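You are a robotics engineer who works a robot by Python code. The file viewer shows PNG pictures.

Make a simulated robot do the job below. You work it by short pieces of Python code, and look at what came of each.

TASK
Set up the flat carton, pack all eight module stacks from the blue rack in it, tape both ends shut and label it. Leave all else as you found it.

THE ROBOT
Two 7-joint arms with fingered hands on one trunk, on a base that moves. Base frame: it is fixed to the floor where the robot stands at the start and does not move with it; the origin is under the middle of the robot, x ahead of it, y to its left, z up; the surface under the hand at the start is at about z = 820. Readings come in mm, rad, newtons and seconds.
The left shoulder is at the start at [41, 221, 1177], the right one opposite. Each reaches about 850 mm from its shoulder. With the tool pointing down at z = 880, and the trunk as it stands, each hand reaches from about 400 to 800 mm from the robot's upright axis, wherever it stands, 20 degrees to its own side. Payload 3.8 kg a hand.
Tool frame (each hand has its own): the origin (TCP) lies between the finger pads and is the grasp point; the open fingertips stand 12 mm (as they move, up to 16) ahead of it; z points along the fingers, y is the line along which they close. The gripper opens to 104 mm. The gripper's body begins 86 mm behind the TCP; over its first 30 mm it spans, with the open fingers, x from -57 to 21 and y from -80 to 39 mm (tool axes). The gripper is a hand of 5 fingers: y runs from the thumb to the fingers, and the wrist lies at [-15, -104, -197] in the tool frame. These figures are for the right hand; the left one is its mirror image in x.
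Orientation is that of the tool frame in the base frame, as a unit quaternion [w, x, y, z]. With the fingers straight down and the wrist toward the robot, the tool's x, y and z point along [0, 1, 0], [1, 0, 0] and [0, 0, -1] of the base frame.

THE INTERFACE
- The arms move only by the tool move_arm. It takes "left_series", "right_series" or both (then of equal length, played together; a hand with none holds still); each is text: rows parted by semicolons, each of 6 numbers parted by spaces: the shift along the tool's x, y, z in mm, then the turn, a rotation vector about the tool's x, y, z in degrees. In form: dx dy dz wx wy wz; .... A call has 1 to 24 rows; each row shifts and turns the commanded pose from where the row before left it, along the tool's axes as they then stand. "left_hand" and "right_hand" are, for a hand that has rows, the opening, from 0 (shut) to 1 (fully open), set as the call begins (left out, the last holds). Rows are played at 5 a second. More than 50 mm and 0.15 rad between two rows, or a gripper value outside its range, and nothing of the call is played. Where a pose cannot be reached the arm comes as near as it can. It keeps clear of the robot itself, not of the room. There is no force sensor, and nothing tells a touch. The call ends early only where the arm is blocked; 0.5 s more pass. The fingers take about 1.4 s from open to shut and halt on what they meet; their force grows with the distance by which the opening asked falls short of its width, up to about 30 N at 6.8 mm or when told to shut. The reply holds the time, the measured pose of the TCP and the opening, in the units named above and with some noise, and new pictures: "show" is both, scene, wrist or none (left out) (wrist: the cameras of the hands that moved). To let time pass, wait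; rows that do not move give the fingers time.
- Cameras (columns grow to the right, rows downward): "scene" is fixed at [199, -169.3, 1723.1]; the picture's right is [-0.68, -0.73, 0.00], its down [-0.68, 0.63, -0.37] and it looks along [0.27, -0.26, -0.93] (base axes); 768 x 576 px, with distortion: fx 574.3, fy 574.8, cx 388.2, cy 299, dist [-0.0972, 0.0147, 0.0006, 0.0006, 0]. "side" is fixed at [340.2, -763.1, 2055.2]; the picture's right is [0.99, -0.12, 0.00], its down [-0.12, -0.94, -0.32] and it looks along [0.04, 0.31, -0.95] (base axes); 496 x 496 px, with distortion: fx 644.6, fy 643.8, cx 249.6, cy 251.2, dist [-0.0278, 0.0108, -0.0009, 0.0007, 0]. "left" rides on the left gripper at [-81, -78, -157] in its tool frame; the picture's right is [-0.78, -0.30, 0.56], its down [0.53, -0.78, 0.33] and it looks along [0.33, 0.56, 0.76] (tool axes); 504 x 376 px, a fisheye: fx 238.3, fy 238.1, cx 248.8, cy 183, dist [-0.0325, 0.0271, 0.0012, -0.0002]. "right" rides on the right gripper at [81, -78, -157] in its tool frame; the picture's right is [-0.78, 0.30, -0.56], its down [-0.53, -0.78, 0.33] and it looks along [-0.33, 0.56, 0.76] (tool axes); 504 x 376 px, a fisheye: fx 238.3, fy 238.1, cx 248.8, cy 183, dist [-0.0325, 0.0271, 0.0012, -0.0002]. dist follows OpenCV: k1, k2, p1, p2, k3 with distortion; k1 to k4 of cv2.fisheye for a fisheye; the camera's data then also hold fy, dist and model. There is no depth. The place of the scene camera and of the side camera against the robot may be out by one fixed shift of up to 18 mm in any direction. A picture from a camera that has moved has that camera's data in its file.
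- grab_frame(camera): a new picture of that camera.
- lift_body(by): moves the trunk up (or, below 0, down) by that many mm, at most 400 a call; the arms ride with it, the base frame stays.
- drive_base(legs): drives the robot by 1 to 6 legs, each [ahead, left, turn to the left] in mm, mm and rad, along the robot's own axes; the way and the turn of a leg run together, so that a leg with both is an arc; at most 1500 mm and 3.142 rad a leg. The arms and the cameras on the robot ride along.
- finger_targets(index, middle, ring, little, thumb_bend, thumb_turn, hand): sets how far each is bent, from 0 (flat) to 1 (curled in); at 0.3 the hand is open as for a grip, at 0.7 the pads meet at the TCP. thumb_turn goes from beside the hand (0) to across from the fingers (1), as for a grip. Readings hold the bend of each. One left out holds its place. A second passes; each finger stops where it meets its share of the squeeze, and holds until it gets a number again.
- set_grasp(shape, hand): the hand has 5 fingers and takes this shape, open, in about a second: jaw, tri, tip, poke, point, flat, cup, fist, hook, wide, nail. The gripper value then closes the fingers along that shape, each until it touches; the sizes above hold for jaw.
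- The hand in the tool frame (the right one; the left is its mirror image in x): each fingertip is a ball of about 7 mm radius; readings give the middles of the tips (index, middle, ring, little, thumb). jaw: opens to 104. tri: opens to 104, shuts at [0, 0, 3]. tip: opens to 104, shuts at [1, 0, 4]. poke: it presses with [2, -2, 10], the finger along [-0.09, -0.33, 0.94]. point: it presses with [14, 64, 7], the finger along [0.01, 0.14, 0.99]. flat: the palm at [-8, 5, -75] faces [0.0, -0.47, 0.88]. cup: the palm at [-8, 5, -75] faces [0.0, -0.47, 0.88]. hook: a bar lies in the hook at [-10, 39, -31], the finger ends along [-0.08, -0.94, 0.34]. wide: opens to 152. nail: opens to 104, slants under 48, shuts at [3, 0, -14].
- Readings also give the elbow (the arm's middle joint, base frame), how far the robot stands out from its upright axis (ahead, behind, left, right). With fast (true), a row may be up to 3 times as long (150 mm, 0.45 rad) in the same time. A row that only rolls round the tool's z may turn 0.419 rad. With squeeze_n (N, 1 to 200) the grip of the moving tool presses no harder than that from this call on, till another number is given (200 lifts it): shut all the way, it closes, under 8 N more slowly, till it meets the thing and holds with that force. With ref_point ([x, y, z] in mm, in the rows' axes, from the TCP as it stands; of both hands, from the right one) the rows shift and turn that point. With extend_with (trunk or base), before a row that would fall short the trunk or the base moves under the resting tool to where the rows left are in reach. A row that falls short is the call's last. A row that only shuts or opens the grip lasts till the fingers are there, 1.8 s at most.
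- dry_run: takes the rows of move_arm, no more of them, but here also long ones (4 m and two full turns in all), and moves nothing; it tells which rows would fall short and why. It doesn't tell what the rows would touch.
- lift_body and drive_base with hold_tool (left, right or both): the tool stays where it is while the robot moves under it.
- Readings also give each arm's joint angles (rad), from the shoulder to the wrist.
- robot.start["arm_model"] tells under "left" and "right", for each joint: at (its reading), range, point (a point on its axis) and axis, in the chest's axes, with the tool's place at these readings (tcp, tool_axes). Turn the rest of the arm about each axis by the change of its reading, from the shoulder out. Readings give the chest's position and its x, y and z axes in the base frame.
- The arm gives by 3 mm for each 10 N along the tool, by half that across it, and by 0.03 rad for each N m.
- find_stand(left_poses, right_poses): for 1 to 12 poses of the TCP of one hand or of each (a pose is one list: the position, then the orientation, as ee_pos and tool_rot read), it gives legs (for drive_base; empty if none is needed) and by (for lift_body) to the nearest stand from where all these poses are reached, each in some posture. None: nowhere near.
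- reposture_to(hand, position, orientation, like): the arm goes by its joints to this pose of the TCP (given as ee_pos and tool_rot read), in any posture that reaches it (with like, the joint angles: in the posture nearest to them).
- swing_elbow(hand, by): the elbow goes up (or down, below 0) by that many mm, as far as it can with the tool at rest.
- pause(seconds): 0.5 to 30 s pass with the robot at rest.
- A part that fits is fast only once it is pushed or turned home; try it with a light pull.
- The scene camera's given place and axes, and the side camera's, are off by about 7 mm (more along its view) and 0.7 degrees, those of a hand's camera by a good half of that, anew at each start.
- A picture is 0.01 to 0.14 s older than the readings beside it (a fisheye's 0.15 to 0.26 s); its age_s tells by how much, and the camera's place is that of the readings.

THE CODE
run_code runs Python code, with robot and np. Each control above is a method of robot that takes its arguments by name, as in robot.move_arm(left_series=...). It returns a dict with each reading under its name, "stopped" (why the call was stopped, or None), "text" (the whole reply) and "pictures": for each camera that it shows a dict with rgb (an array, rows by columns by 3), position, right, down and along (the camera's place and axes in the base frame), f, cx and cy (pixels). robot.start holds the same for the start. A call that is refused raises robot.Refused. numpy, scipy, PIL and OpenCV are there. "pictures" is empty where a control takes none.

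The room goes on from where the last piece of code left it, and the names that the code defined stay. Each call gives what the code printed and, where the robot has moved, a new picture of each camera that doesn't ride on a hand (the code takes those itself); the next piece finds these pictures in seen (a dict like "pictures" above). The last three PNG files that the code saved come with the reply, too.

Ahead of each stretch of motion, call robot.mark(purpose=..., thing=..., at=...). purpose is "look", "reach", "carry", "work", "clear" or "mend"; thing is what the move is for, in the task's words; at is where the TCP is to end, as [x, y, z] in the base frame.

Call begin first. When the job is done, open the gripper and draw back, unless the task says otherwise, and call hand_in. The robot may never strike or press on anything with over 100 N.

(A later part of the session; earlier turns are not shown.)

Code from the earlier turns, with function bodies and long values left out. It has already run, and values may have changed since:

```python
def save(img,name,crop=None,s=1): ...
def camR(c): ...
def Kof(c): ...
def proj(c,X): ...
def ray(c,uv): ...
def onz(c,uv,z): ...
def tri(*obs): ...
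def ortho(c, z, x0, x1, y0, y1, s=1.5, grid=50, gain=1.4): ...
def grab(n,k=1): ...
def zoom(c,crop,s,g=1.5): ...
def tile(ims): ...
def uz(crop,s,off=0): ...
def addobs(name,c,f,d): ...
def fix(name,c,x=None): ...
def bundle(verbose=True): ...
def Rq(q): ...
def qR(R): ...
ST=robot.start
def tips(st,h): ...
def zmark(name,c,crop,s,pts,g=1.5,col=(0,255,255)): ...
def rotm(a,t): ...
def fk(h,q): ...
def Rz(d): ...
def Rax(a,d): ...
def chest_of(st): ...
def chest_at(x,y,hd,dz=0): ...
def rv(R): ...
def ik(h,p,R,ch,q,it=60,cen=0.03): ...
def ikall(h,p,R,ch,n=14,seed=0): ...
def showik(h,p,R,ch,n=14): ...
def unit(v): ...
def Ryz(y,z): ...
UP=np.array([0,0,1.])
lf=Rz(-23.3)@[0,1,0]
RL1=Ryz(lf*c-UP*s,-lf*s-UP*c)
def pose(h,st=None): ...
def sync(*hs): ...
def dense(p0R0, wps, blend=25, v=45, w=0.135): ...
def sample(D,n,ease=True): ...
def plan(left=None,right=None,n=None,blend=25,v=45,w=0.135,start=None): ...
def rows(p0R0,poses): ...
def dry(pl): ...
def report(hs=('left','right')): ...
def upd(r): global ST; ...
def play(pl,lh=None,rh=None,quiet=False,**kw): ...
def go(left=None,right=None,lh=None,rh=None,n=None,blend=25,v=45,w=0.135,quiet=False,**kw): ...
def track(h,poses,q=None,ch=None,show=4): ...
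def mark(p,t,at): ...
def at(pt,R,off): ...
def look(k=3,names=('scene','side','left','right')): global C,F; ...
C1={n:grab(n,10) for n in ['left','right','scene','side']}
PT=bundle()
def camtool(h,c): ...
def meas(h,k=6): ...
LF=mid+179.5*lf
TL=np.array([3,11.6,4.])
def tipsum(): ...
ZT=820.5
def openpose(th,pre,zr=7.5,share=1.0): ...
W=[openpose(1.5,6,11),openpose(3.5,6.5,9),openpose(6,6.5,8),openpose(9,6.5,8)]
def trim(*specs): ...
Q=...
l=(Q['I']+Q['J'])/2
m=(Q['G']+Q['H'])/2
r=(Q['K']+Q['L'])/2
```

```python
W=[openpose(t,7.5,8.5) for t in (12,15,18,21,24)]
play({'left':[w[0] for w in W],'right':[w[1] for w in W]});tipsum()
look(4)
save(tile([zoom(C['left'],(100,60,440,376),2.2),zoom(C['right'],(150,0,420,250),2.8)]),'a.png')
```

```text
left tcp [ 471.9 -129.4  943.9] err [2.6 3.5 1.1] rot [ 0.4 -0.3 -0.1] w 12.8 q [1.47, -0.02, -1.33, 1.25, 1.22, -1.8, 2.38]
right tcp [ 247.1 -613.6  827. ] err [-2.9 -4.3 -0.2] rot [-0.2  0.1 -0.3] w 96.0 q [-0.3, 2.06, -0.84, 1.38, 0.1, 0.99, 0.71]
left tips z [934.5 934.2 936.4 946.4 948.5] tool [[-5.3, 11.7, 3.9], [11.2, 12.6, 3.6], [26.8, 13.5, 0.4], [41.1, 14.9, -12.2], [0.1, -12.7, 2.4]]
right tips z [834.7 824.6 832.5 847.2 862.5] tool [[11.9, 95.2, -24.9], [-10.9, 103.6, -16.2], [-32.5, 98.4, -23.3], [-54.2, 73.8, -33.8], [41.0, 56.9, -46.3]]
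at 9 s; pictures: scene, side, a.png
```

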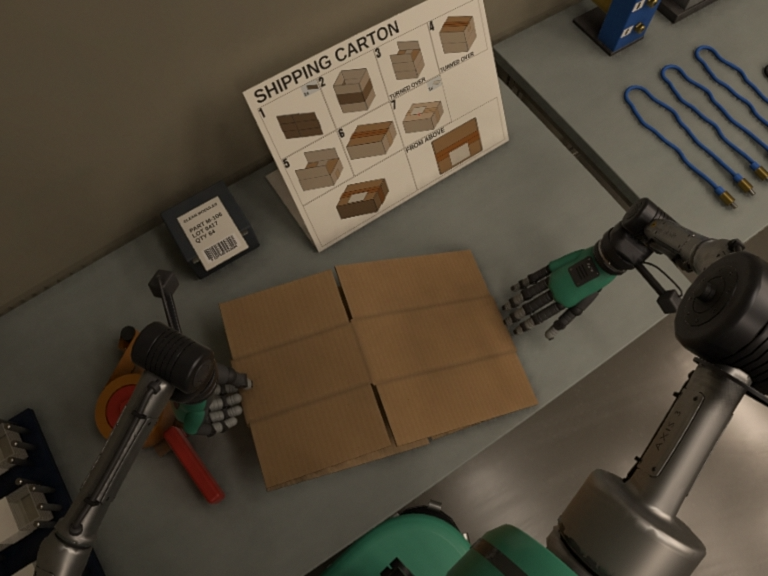

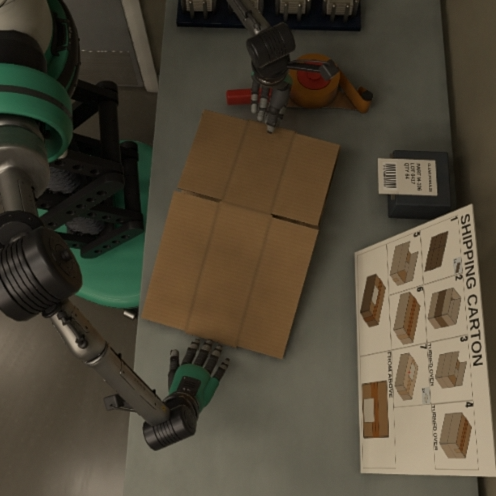

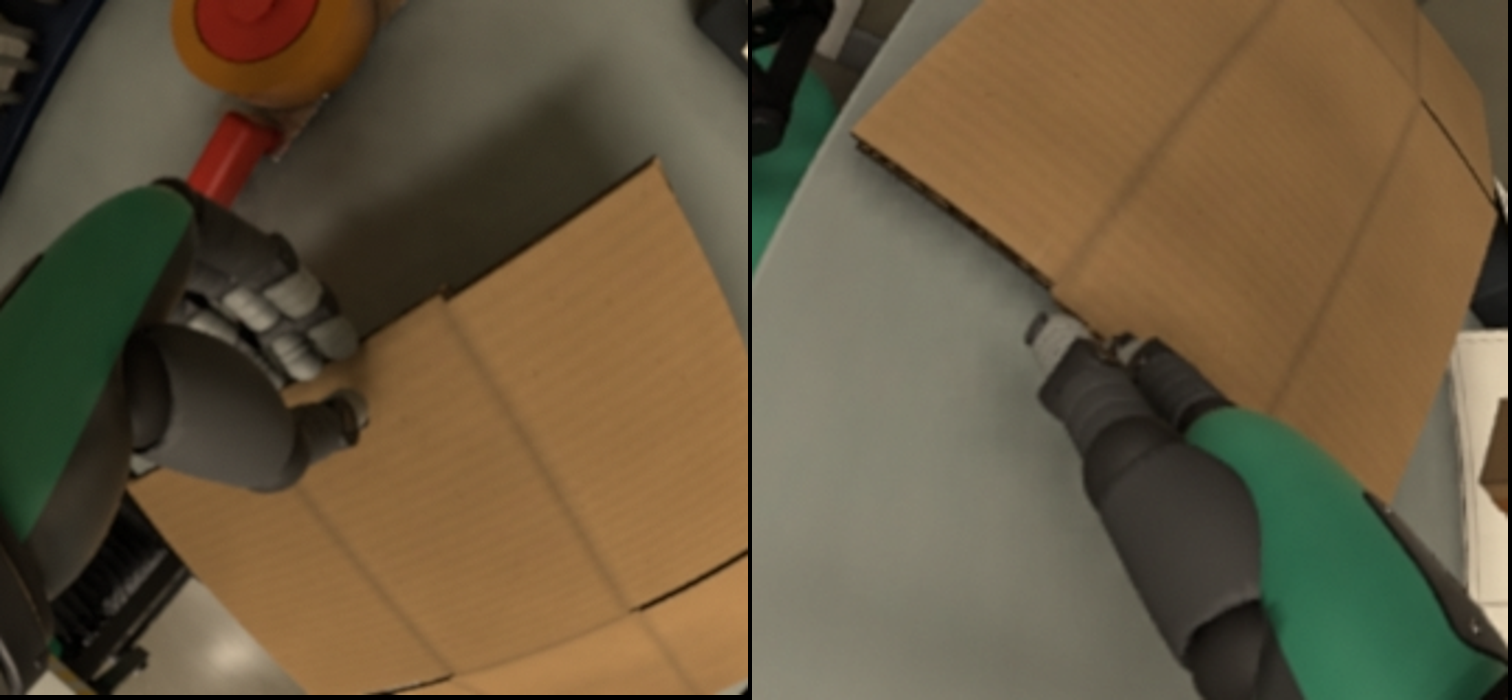

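```python
save(zoom(C['scene'],(210,230,550,505),4.4),'a.png')
save(zoom(C['side'],(125,100,345,365),5),'b.png')
```

```text
at 9 s; pictures: a.png, b.png
```

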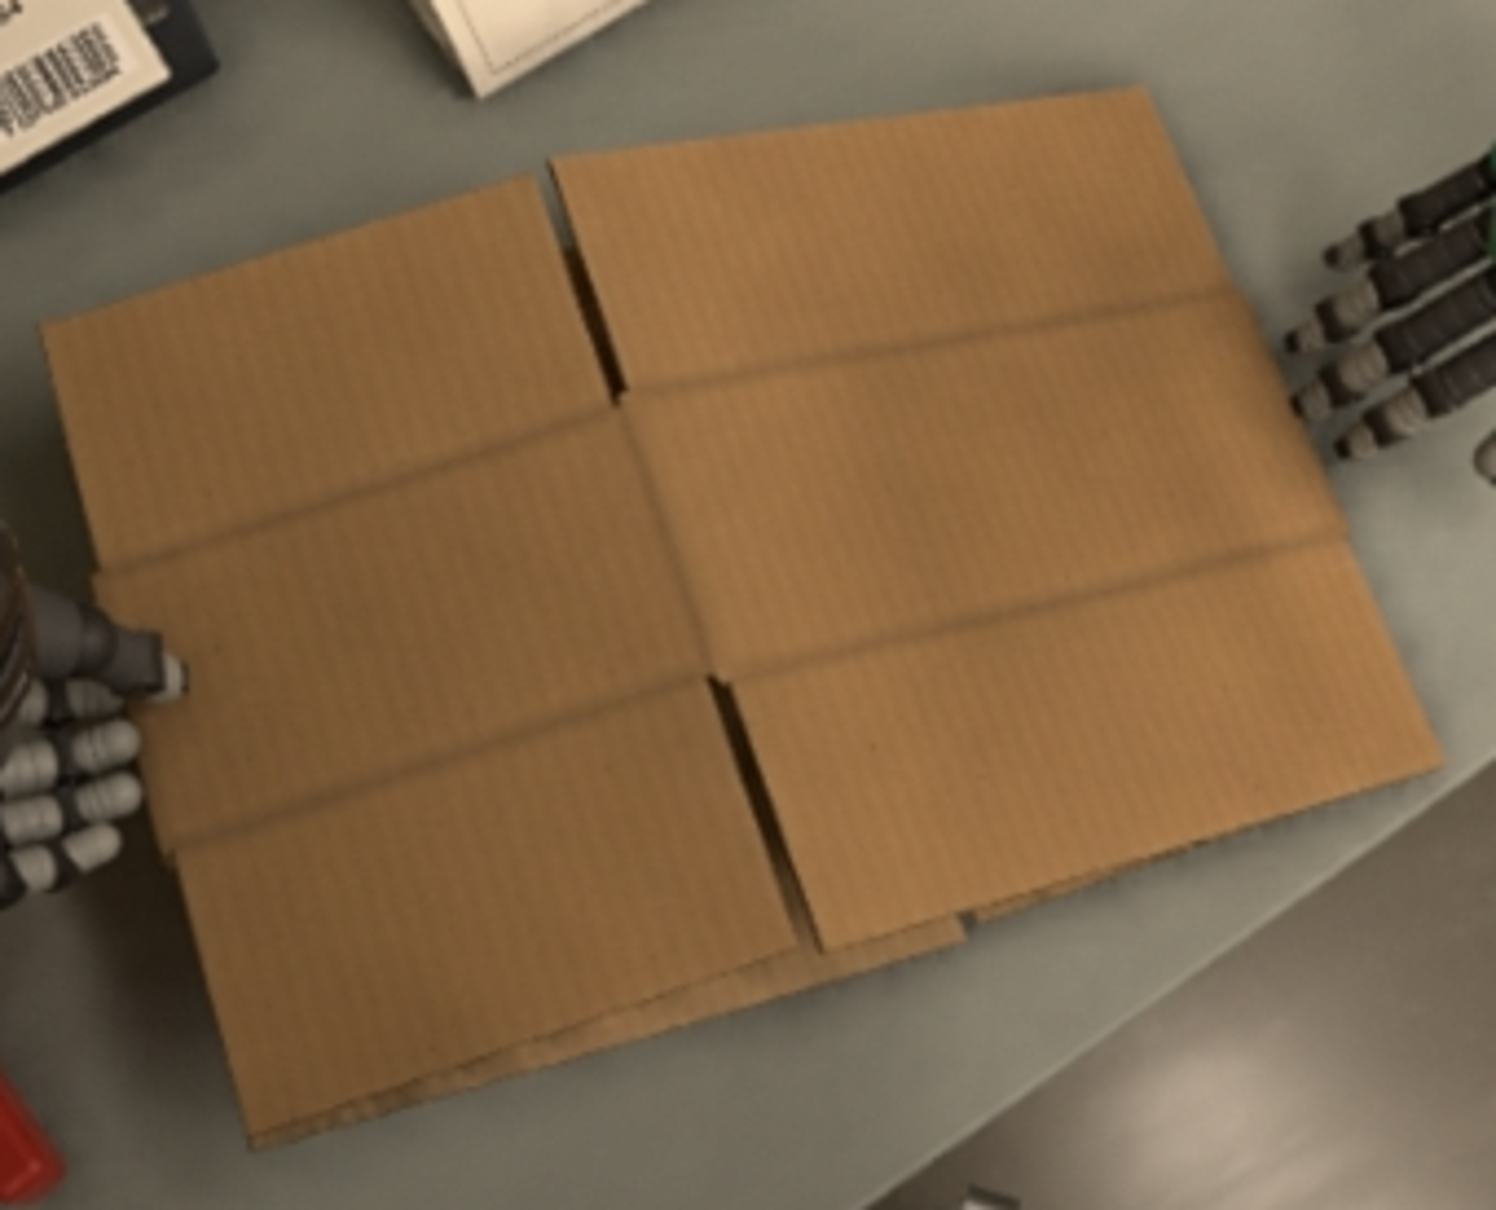

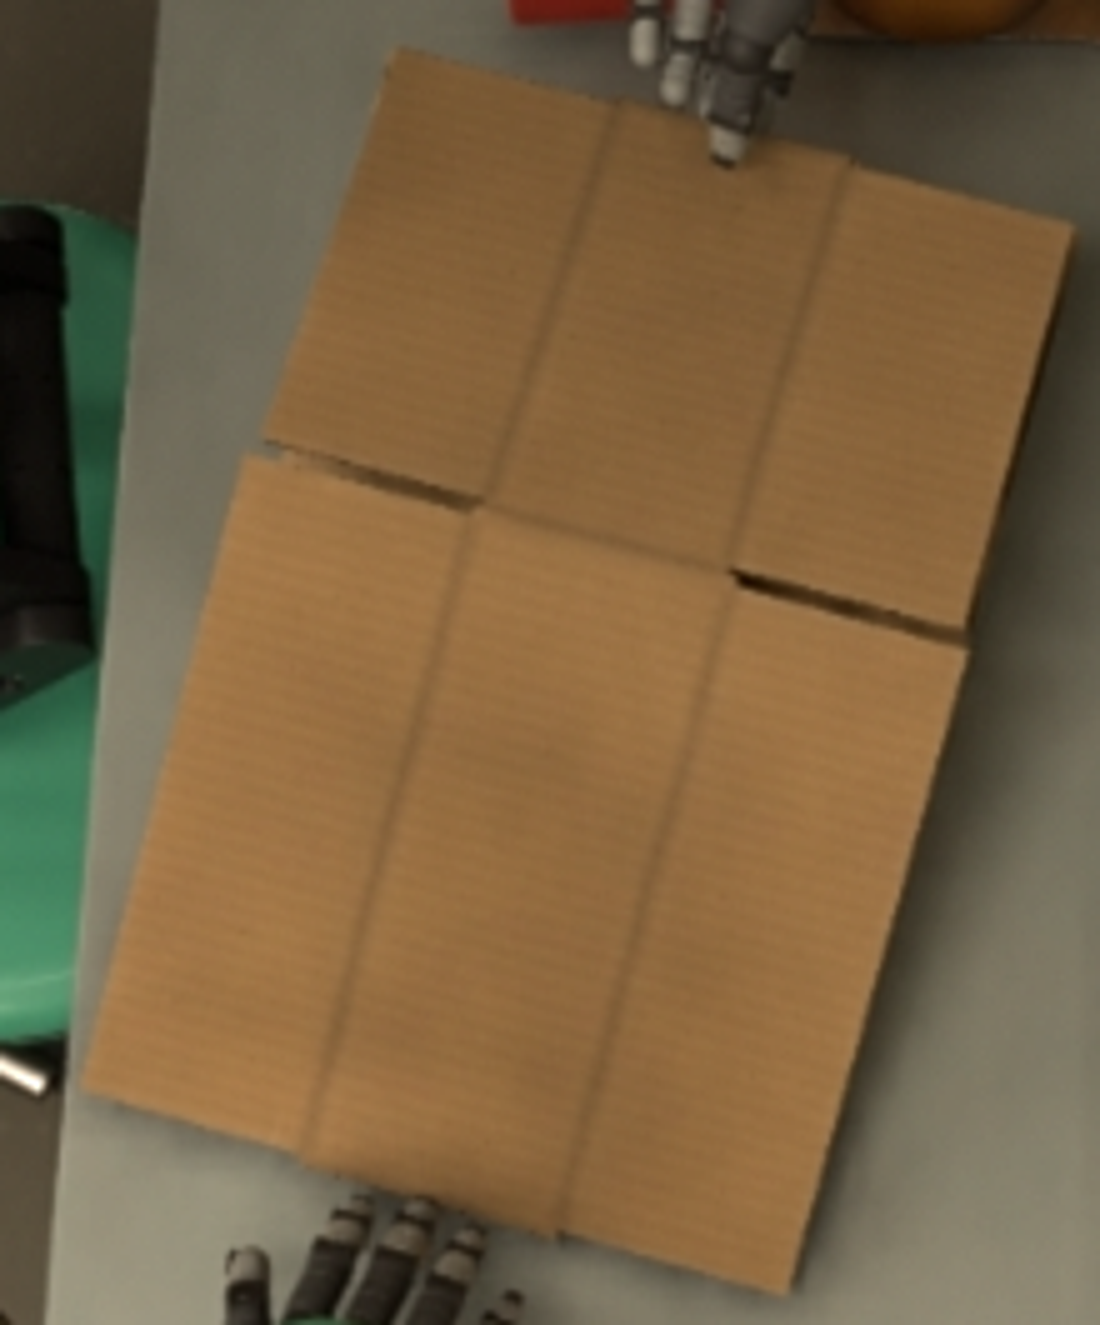

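```python
Q=trim(('scene',uz((210,230),4.4),dict(A=(40,326),C=(1144,87),D=(1444,765),G=(622,400),H=(717,680),I=(97,580),J=(168,848),K=(1238,291),L=(1350,532))),
('side',uz((125,100),5),dict(A=(1076,227),C=(791,1294),D=(83,1086),G=(735,572),H=(480,505),I=(850,162),J=(616,105),K=(560,1238),L=(303,1160))))
l=(Q['I']+Q['J'])/2;m=(Q['G']+Q['H'])/2;r=(Q['K']+Q['L'])/2
print(np.degrees(np.arcsin(unit(l-m)[2])),np.degrees(np.arcsin(unit(m-r)[2])),np.linalg.norm(l-m),np.linalg.norm(m-r),np.linalg.norm(l-r))
print(tips(ST,'left')[:2].mean(0)-l,tips(ST,'right')[1]-r)
```

```text
A [ 598.7 -183.5  932.1] [0. 0.]
C [ 434.2 -565.3  828.6] [0.9 0.9]
D [ 173.9 -449.6  829.6] [0.6 0.6]
G [ 445.3 -309.8  930.5] [1.1 1.1]
H [ 354.  -269.3  928.8] [0.7 0.7]
I [ 515.4 -143.6  930.9] [0.4 0.4]
J [ 428.6 -107.7  934.4] [1. 1.]
K [ 350.1 -531.3  822.9] [0.5 0.5]
L [ 255.5 -489.4  828.3] [0.6 0.6]
0.9471242077049595 23.34706611976247 179.17554308031256 262.6189821211962 433.68331484894316
[0.5 5.1 1.7] [ -3.7 -11.6  -1. ]
at 9 s; pictures: none, as the robot has not moved
```

```python
W=[openpose(t,p,9) for t,p in ((27,3),(32,1),(37,0.5),(42,0),(47,0),(52,0),(56,0),(60,0))]
W2=[openpose(t,0,9) for t in (66,72,78,84,90,96,102,108)]
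dry({'left':[w[0] for w in W+W2],'right':[w[1] for w in W+W2]})
play({'left':[w[0] for w in W],'right':[w[1] for w in W]});tipsum()
look(4)
save(tile([zoom(C['left'],(100,60,440,376),2.2),zoom(C['right'],(150,0,420,250),2.8)]),'a.png')
```

```text
dry n=16: every row is in reach
left fingertips at the last pose, as now bent (base frame): [[480.0, -125.0, 1075.0], [464.0, -119.0, 1077.0], [451.0, -109.0, 1078.0], [440.0, -95.0, 1087.0], [466.0, -141.0, 1089.0]]
right fingertips at the last pose, as now bent (base frame): [[402.0, -224.0, 836.0], [426.0, -224.0, 829.0], [443.0, -240.0, 834.0], [455.0, -269.0, 848.0], [362.0, -245.0, 864.0]]
left tcp [ 470.8 -128.2 1063.4] err [0.1 1.2 1.2] rot [-0.  -0.1  0. ] w 12.1 q [1.83, -0.02, -1.44, 1.2, 1.61, -1.81, 2.38]
right tcp [ 290.1 -513.8  826.2] err [-1.   0.2 -1.5] rot [-0.6  0.4 -0.1] w 96.0 q [-0.34, 2.2, -0.7, 1.71, 0.13, 0.74, 0.83]
left tips z [1053.3 1054.8 1055.9 1065.8 1068.1] tool [[-5.9, 13.1, 3.7], [10.5, 10.6, 3.5], [26.8, 13.5, 0.4], [41.1, 14.9, -12.2], [0.1, -12.7, 2.4]]
right tips z [833.  826.  830.8 845.8 861.2] tool [[11.9, 95.2, -24.9], [-11.2, 106.8, -20.0], [-32.5, 98.4, -23.3], [-54.3, 73.7, -34.0], [41.0, 56.9, -46.3]]
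at 11 s; pictures: scene, side, a.png
```

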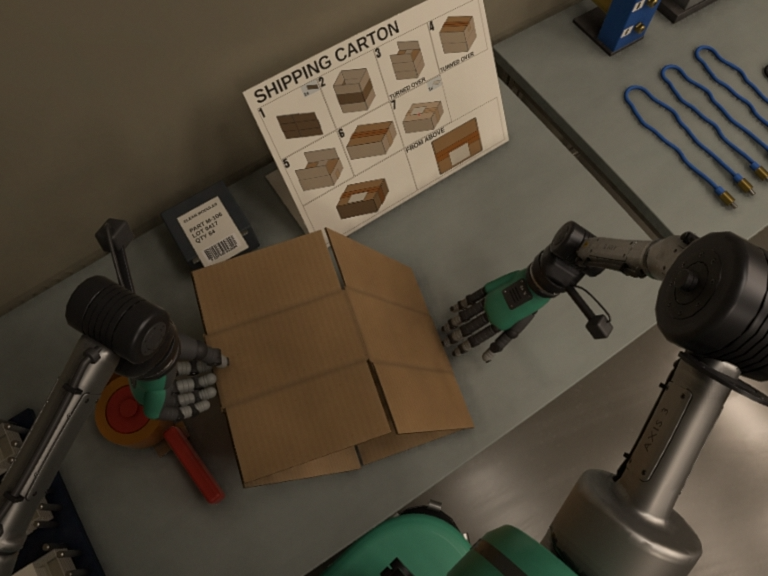

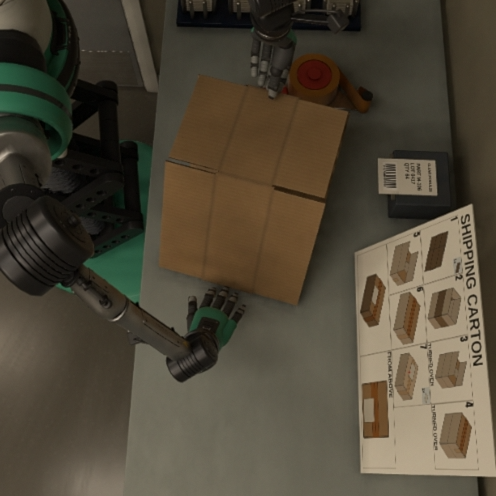

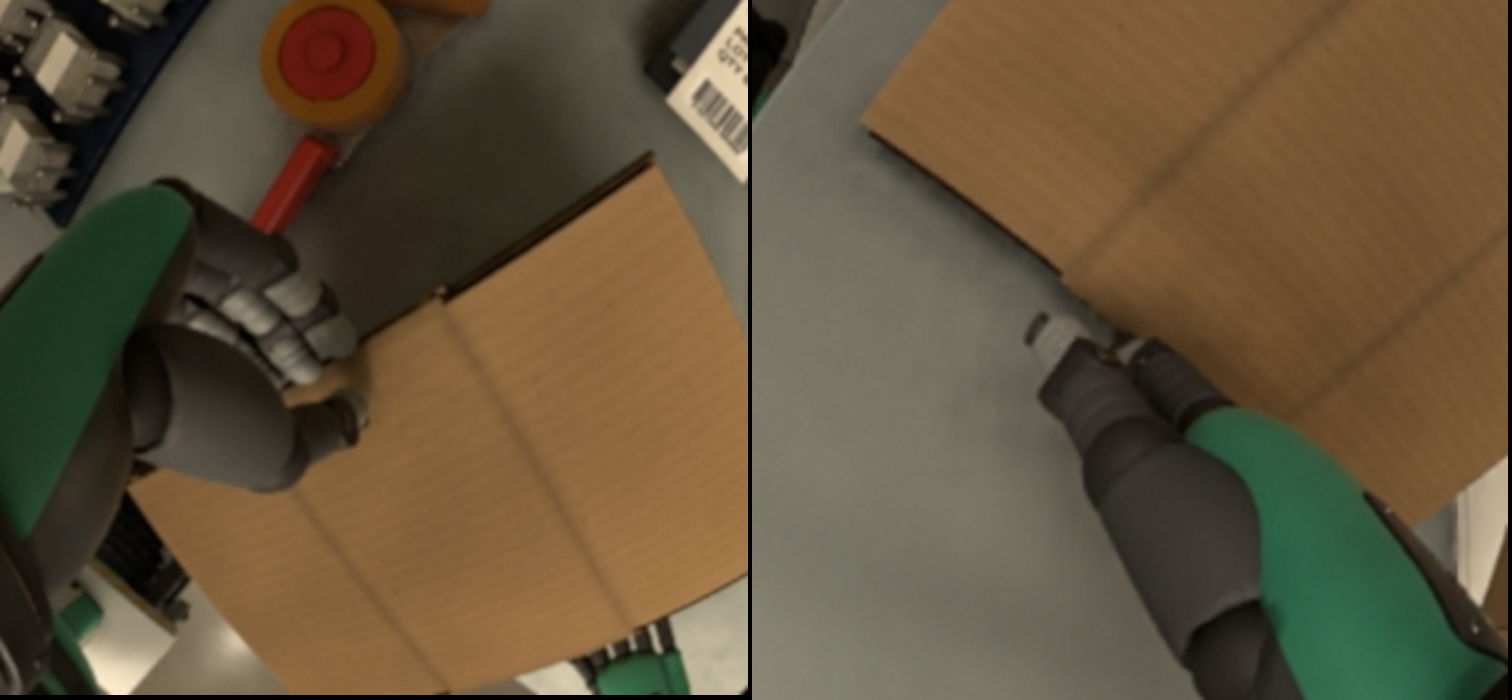

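```python
W2=[openpose(t,0,9) for t in (65,71,77,83,89,95,100,105,108)]
play({'left':[w[0] for w in W2],'right':[w[1] for w in W2]});tipsum()
look(4)
save(tile([zoom(C['left'],(0,0,504,376),1.55),zoom(C['right'],(0,0,504,376),1.55)]),'a.png')
save(tile([zoom(C['scene'],(170,200,450,520),3),zoom(C['side'],(150,30,370,280),3.2)]),'b.png')
```

```text
left tcp [ 470.6 -130.3 1084.6] err [-0.1 -0.9  0.3] rot [-0.1  0.  -0.1] w 12.1 q [1.97, -0.02, -1.56, 1.16, 1.78, -1.75, 2.36]
right tcp [ 373.2 -320.7  826.2] err [-1.1  0.1 -1.5] rot [-0.2  0.2 -0.1] w 96.0 q [-0.58, 2.42, -0.19, 2.0, 0.19, 0.36, 1.18]
left tips z [1074.5 1074.2 1077.1 1087.  1089.3] tool [[-5.9, 13.1, 3.7], [11.4, 13.4, 3.9], [26.8, 13.5, 0.4], [41.1, 14.9, -12.2], [0.1, -12.7, 2.4]]
right tips z [833.8 827.5 831.6 846.5 861.7] tool [[11.9, 95.2, -24.9], [-10.9, 108.7, -20.9], [-32.5, 98.4, -23.3], [-54.3, 73.7, -34.0], [41.0, 56.9, -46.3]]
at 13 s; pictures: scene, side, a.png, b.png
```

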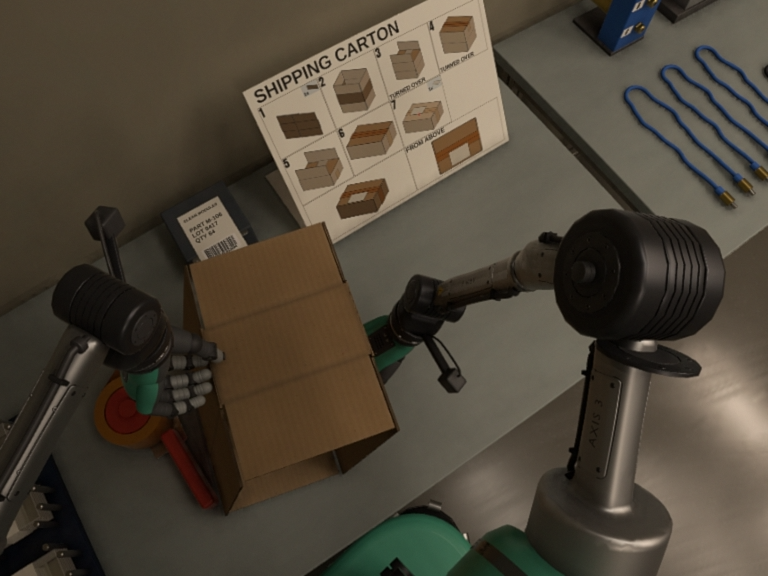

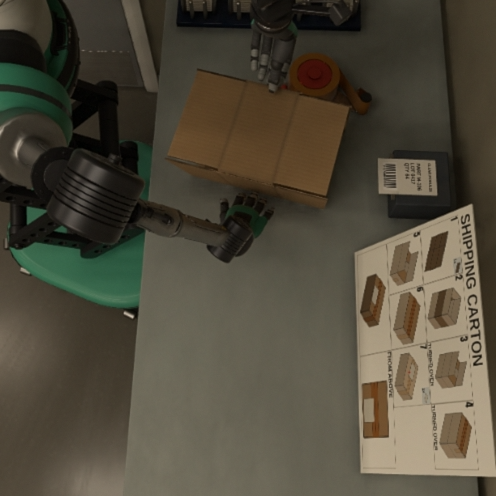

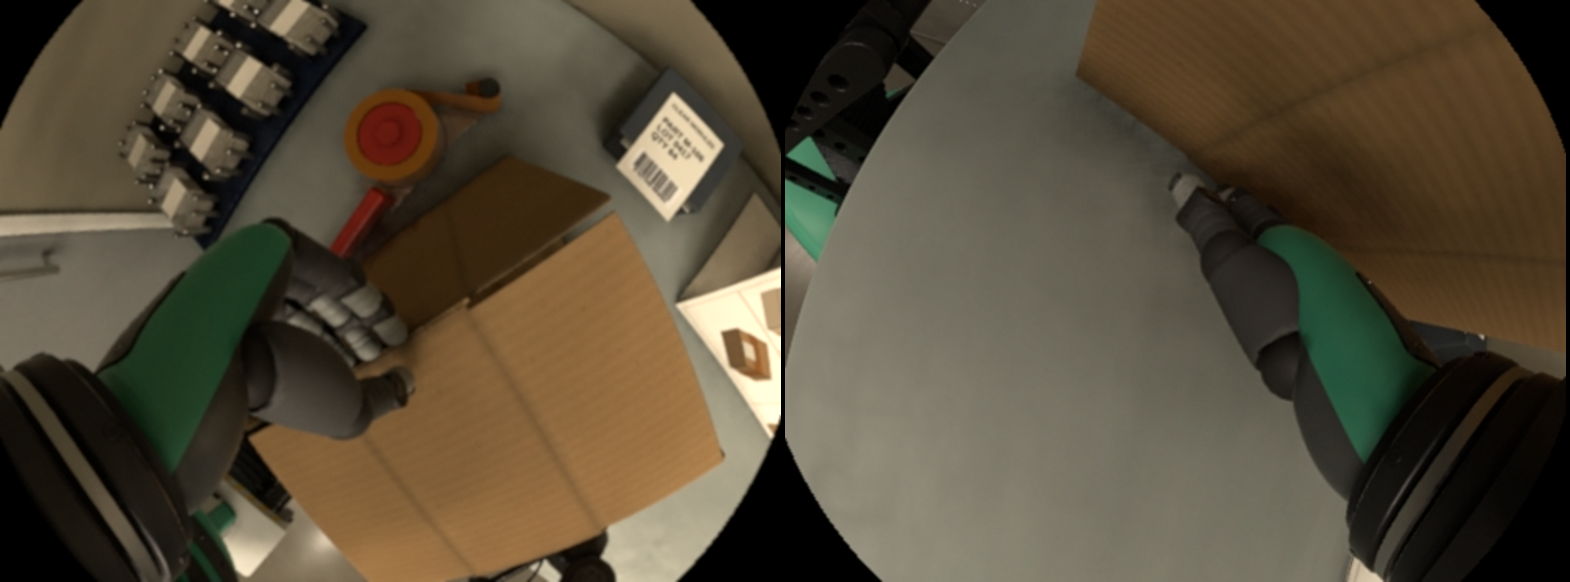

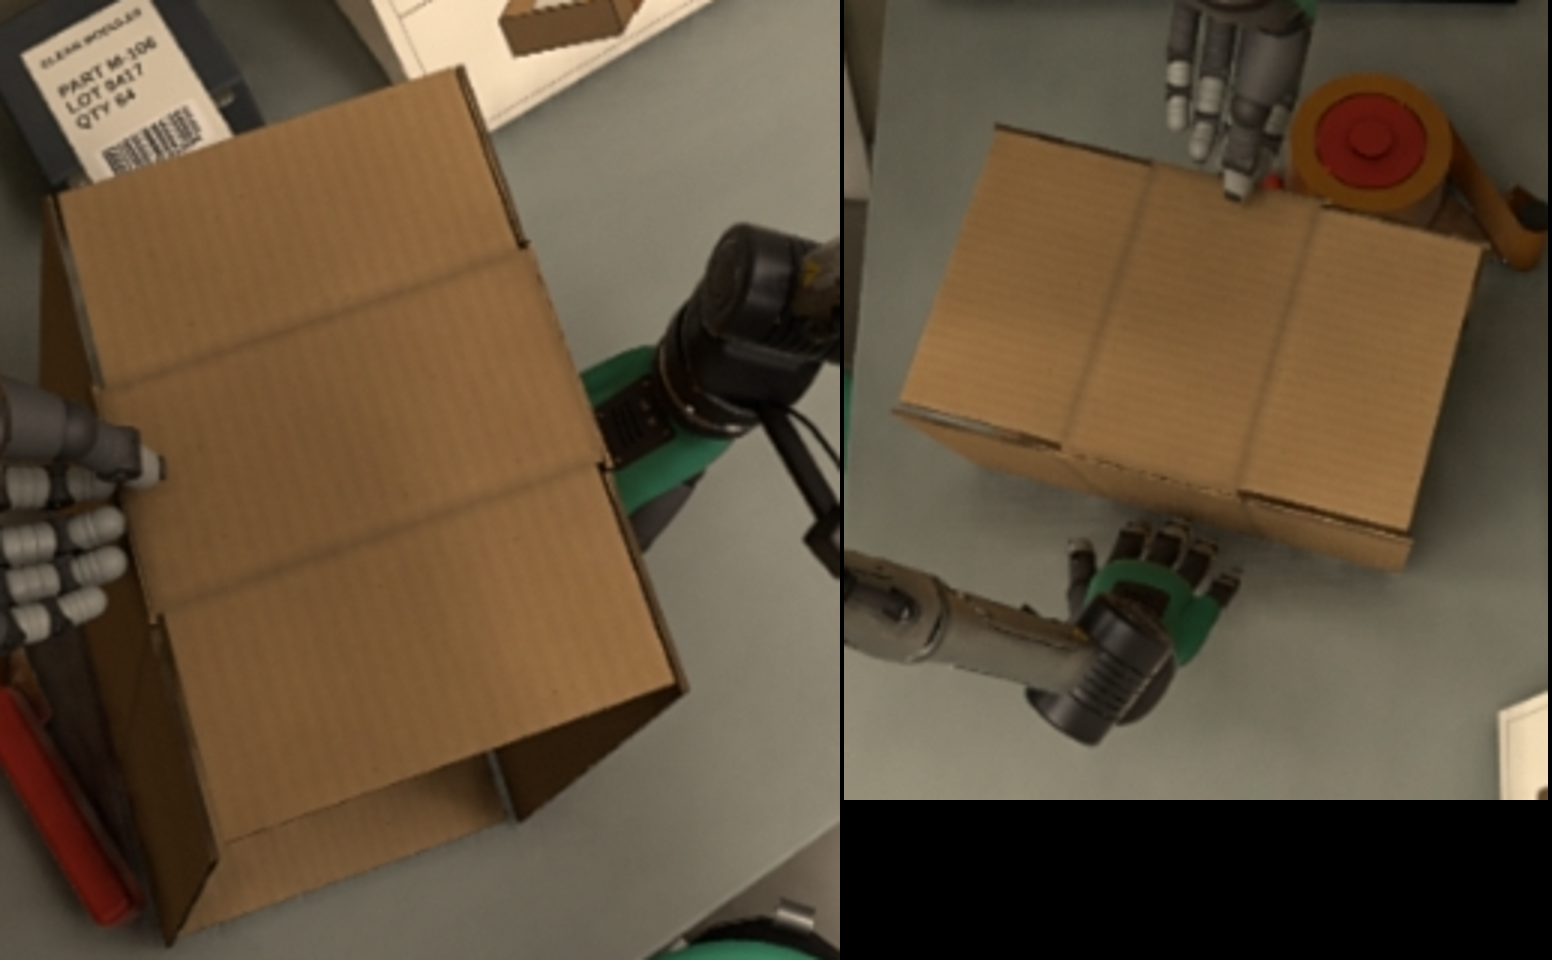

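```python
sh108=260*(1-np.cos(np.radians(108)))
def lpose(th,dz=0):
    t=np.radians(th);return at(LF+lf*(6.5+sh108-260*(1-np.cos(t)))+UP*(7+dz+260*np.sin(t)),RL1,TL)
play({'left':[lpose(t,d) for t,d in((104,0),(99,0.5),(94,1),(89,1),(87,1))]})
look(4)
save(tile([zoom(C['left'],(0,0,504,376),1.55),zoom(C['right'],(0,0,504,376),1.55)]),'a.png')
save(tile([zoom(C['scene'],(130,200,410,520),3),zoom(C['side'],(150,0,370,280),3.2)]),'b.png')
```

```text
left tcp [ 508.5  -42.5 1099.2] err [0.6 0.6 1.5] rot [-0.1  0.  -0.1] w 11.6 q [1.96, 0.19, -1.54, 1.24, 1.74, -1.79, 2.22]
at 15 s; pictures: scene, side, a.png, b.png
```

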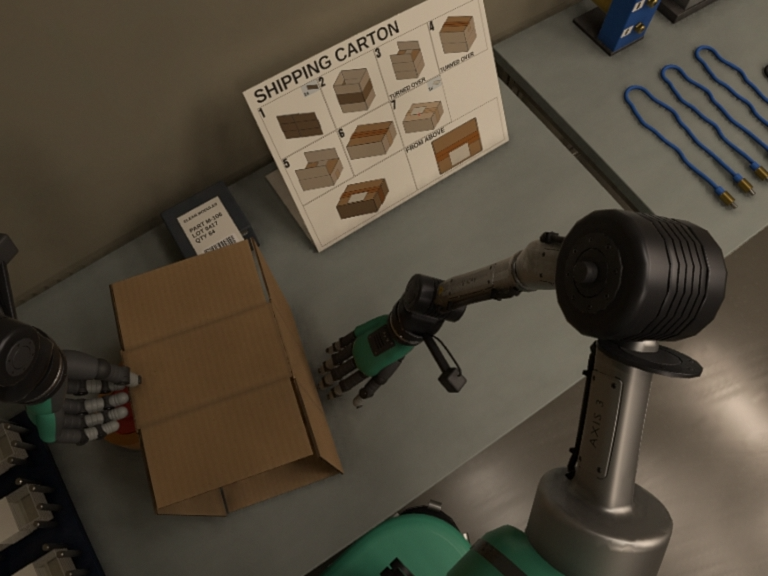

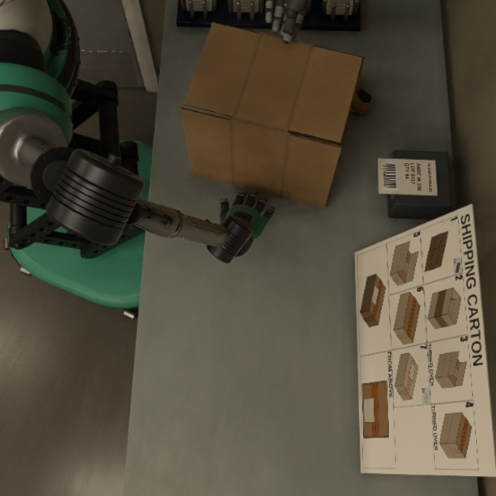

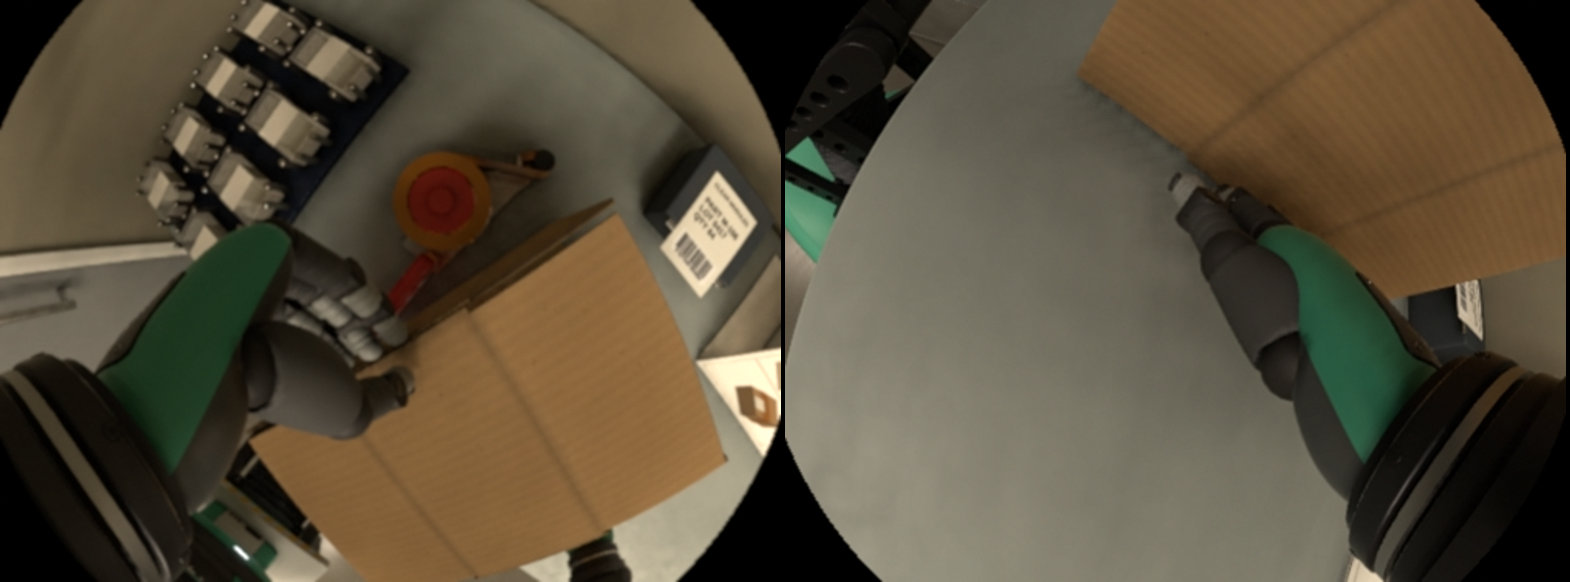

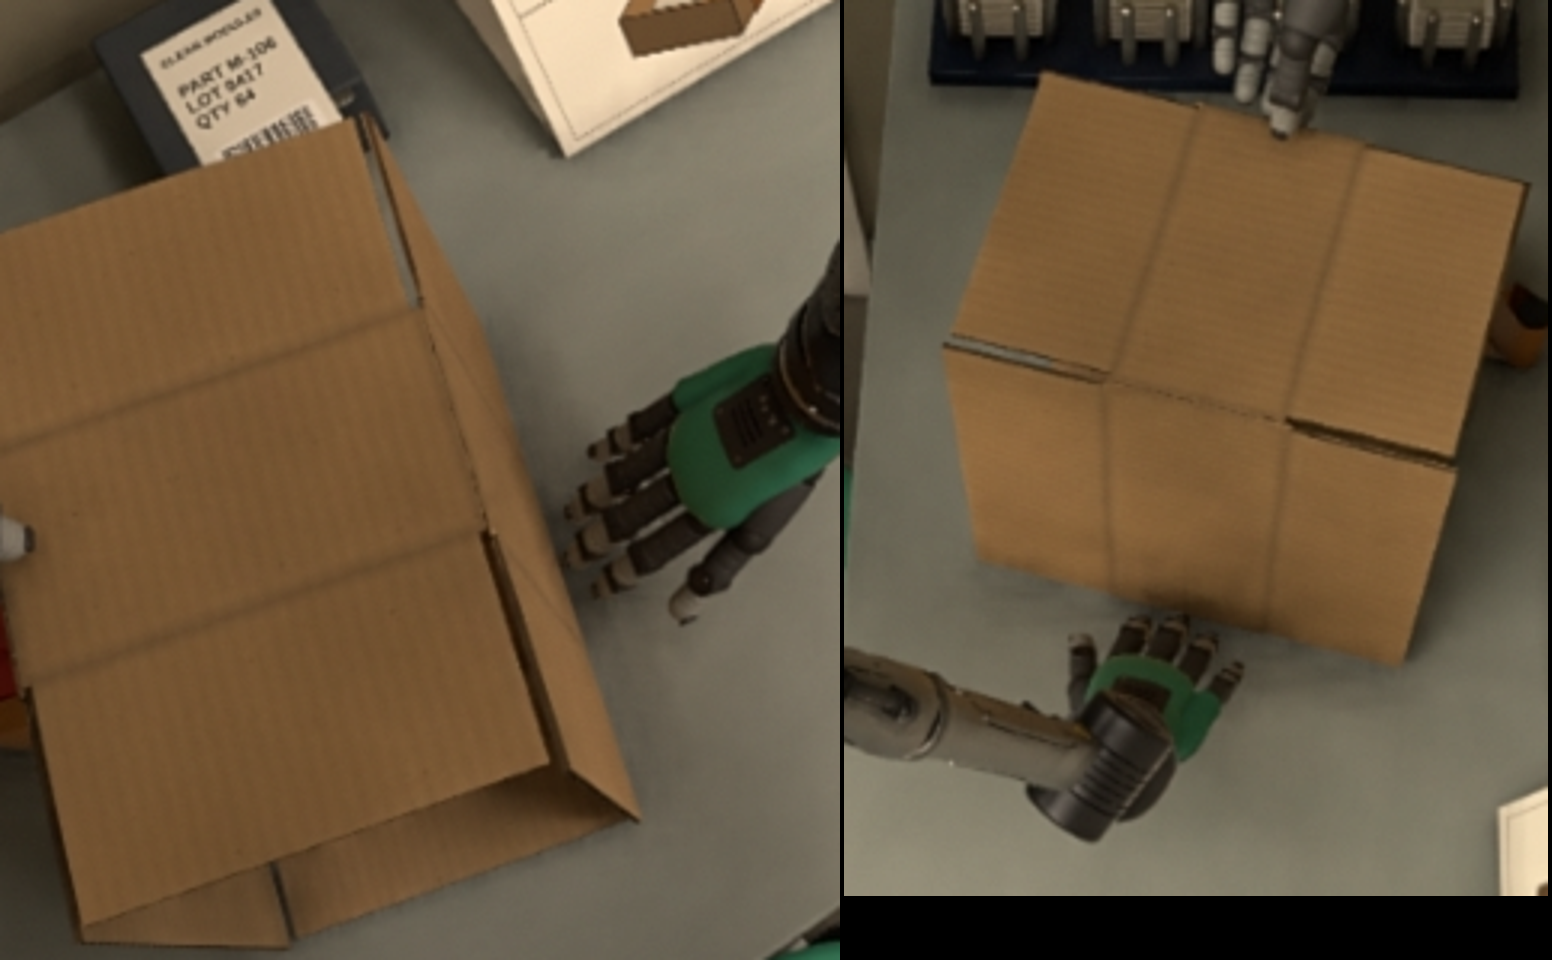

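```python
C2={n:grab(n,14) for n in ['left','right','scene','side']};F2={n:fix(n,C2[n]) for n in C2}
print(onz(F['scene'],uz((130,200),3)(290,945),ZT),onz(F['scene'],uz((130,200),3)(640,820),ZT))
pts=[PT['knob'],PT['rol'],onz(F['scene'],uz((130,200),3)(290,945),ZT)]
save(zmark('left',C2['left'],(225,75,385,235),8,pts,2),'a.png')
save(zoom(C2['left'],(75,0,275,180),7,2),'b.png')
save(tile([ortho(fix('scene',C1['scene']),862,350,720,-80,90,3,grid=20,gain=2.2),ortho(fix('side',C1['side']),862,350,720,-80,90,3,grid=20,gain=2.2),ortho(F2['left'],862,350,720,-80,90,3,grid=20,gain=2.2)]),'c.png')
```

```text
[377.2  11.4 820.5] [ 304.3 -158.3  820.5]
at 15 s; pictures: a.png, b.png, c.png
```

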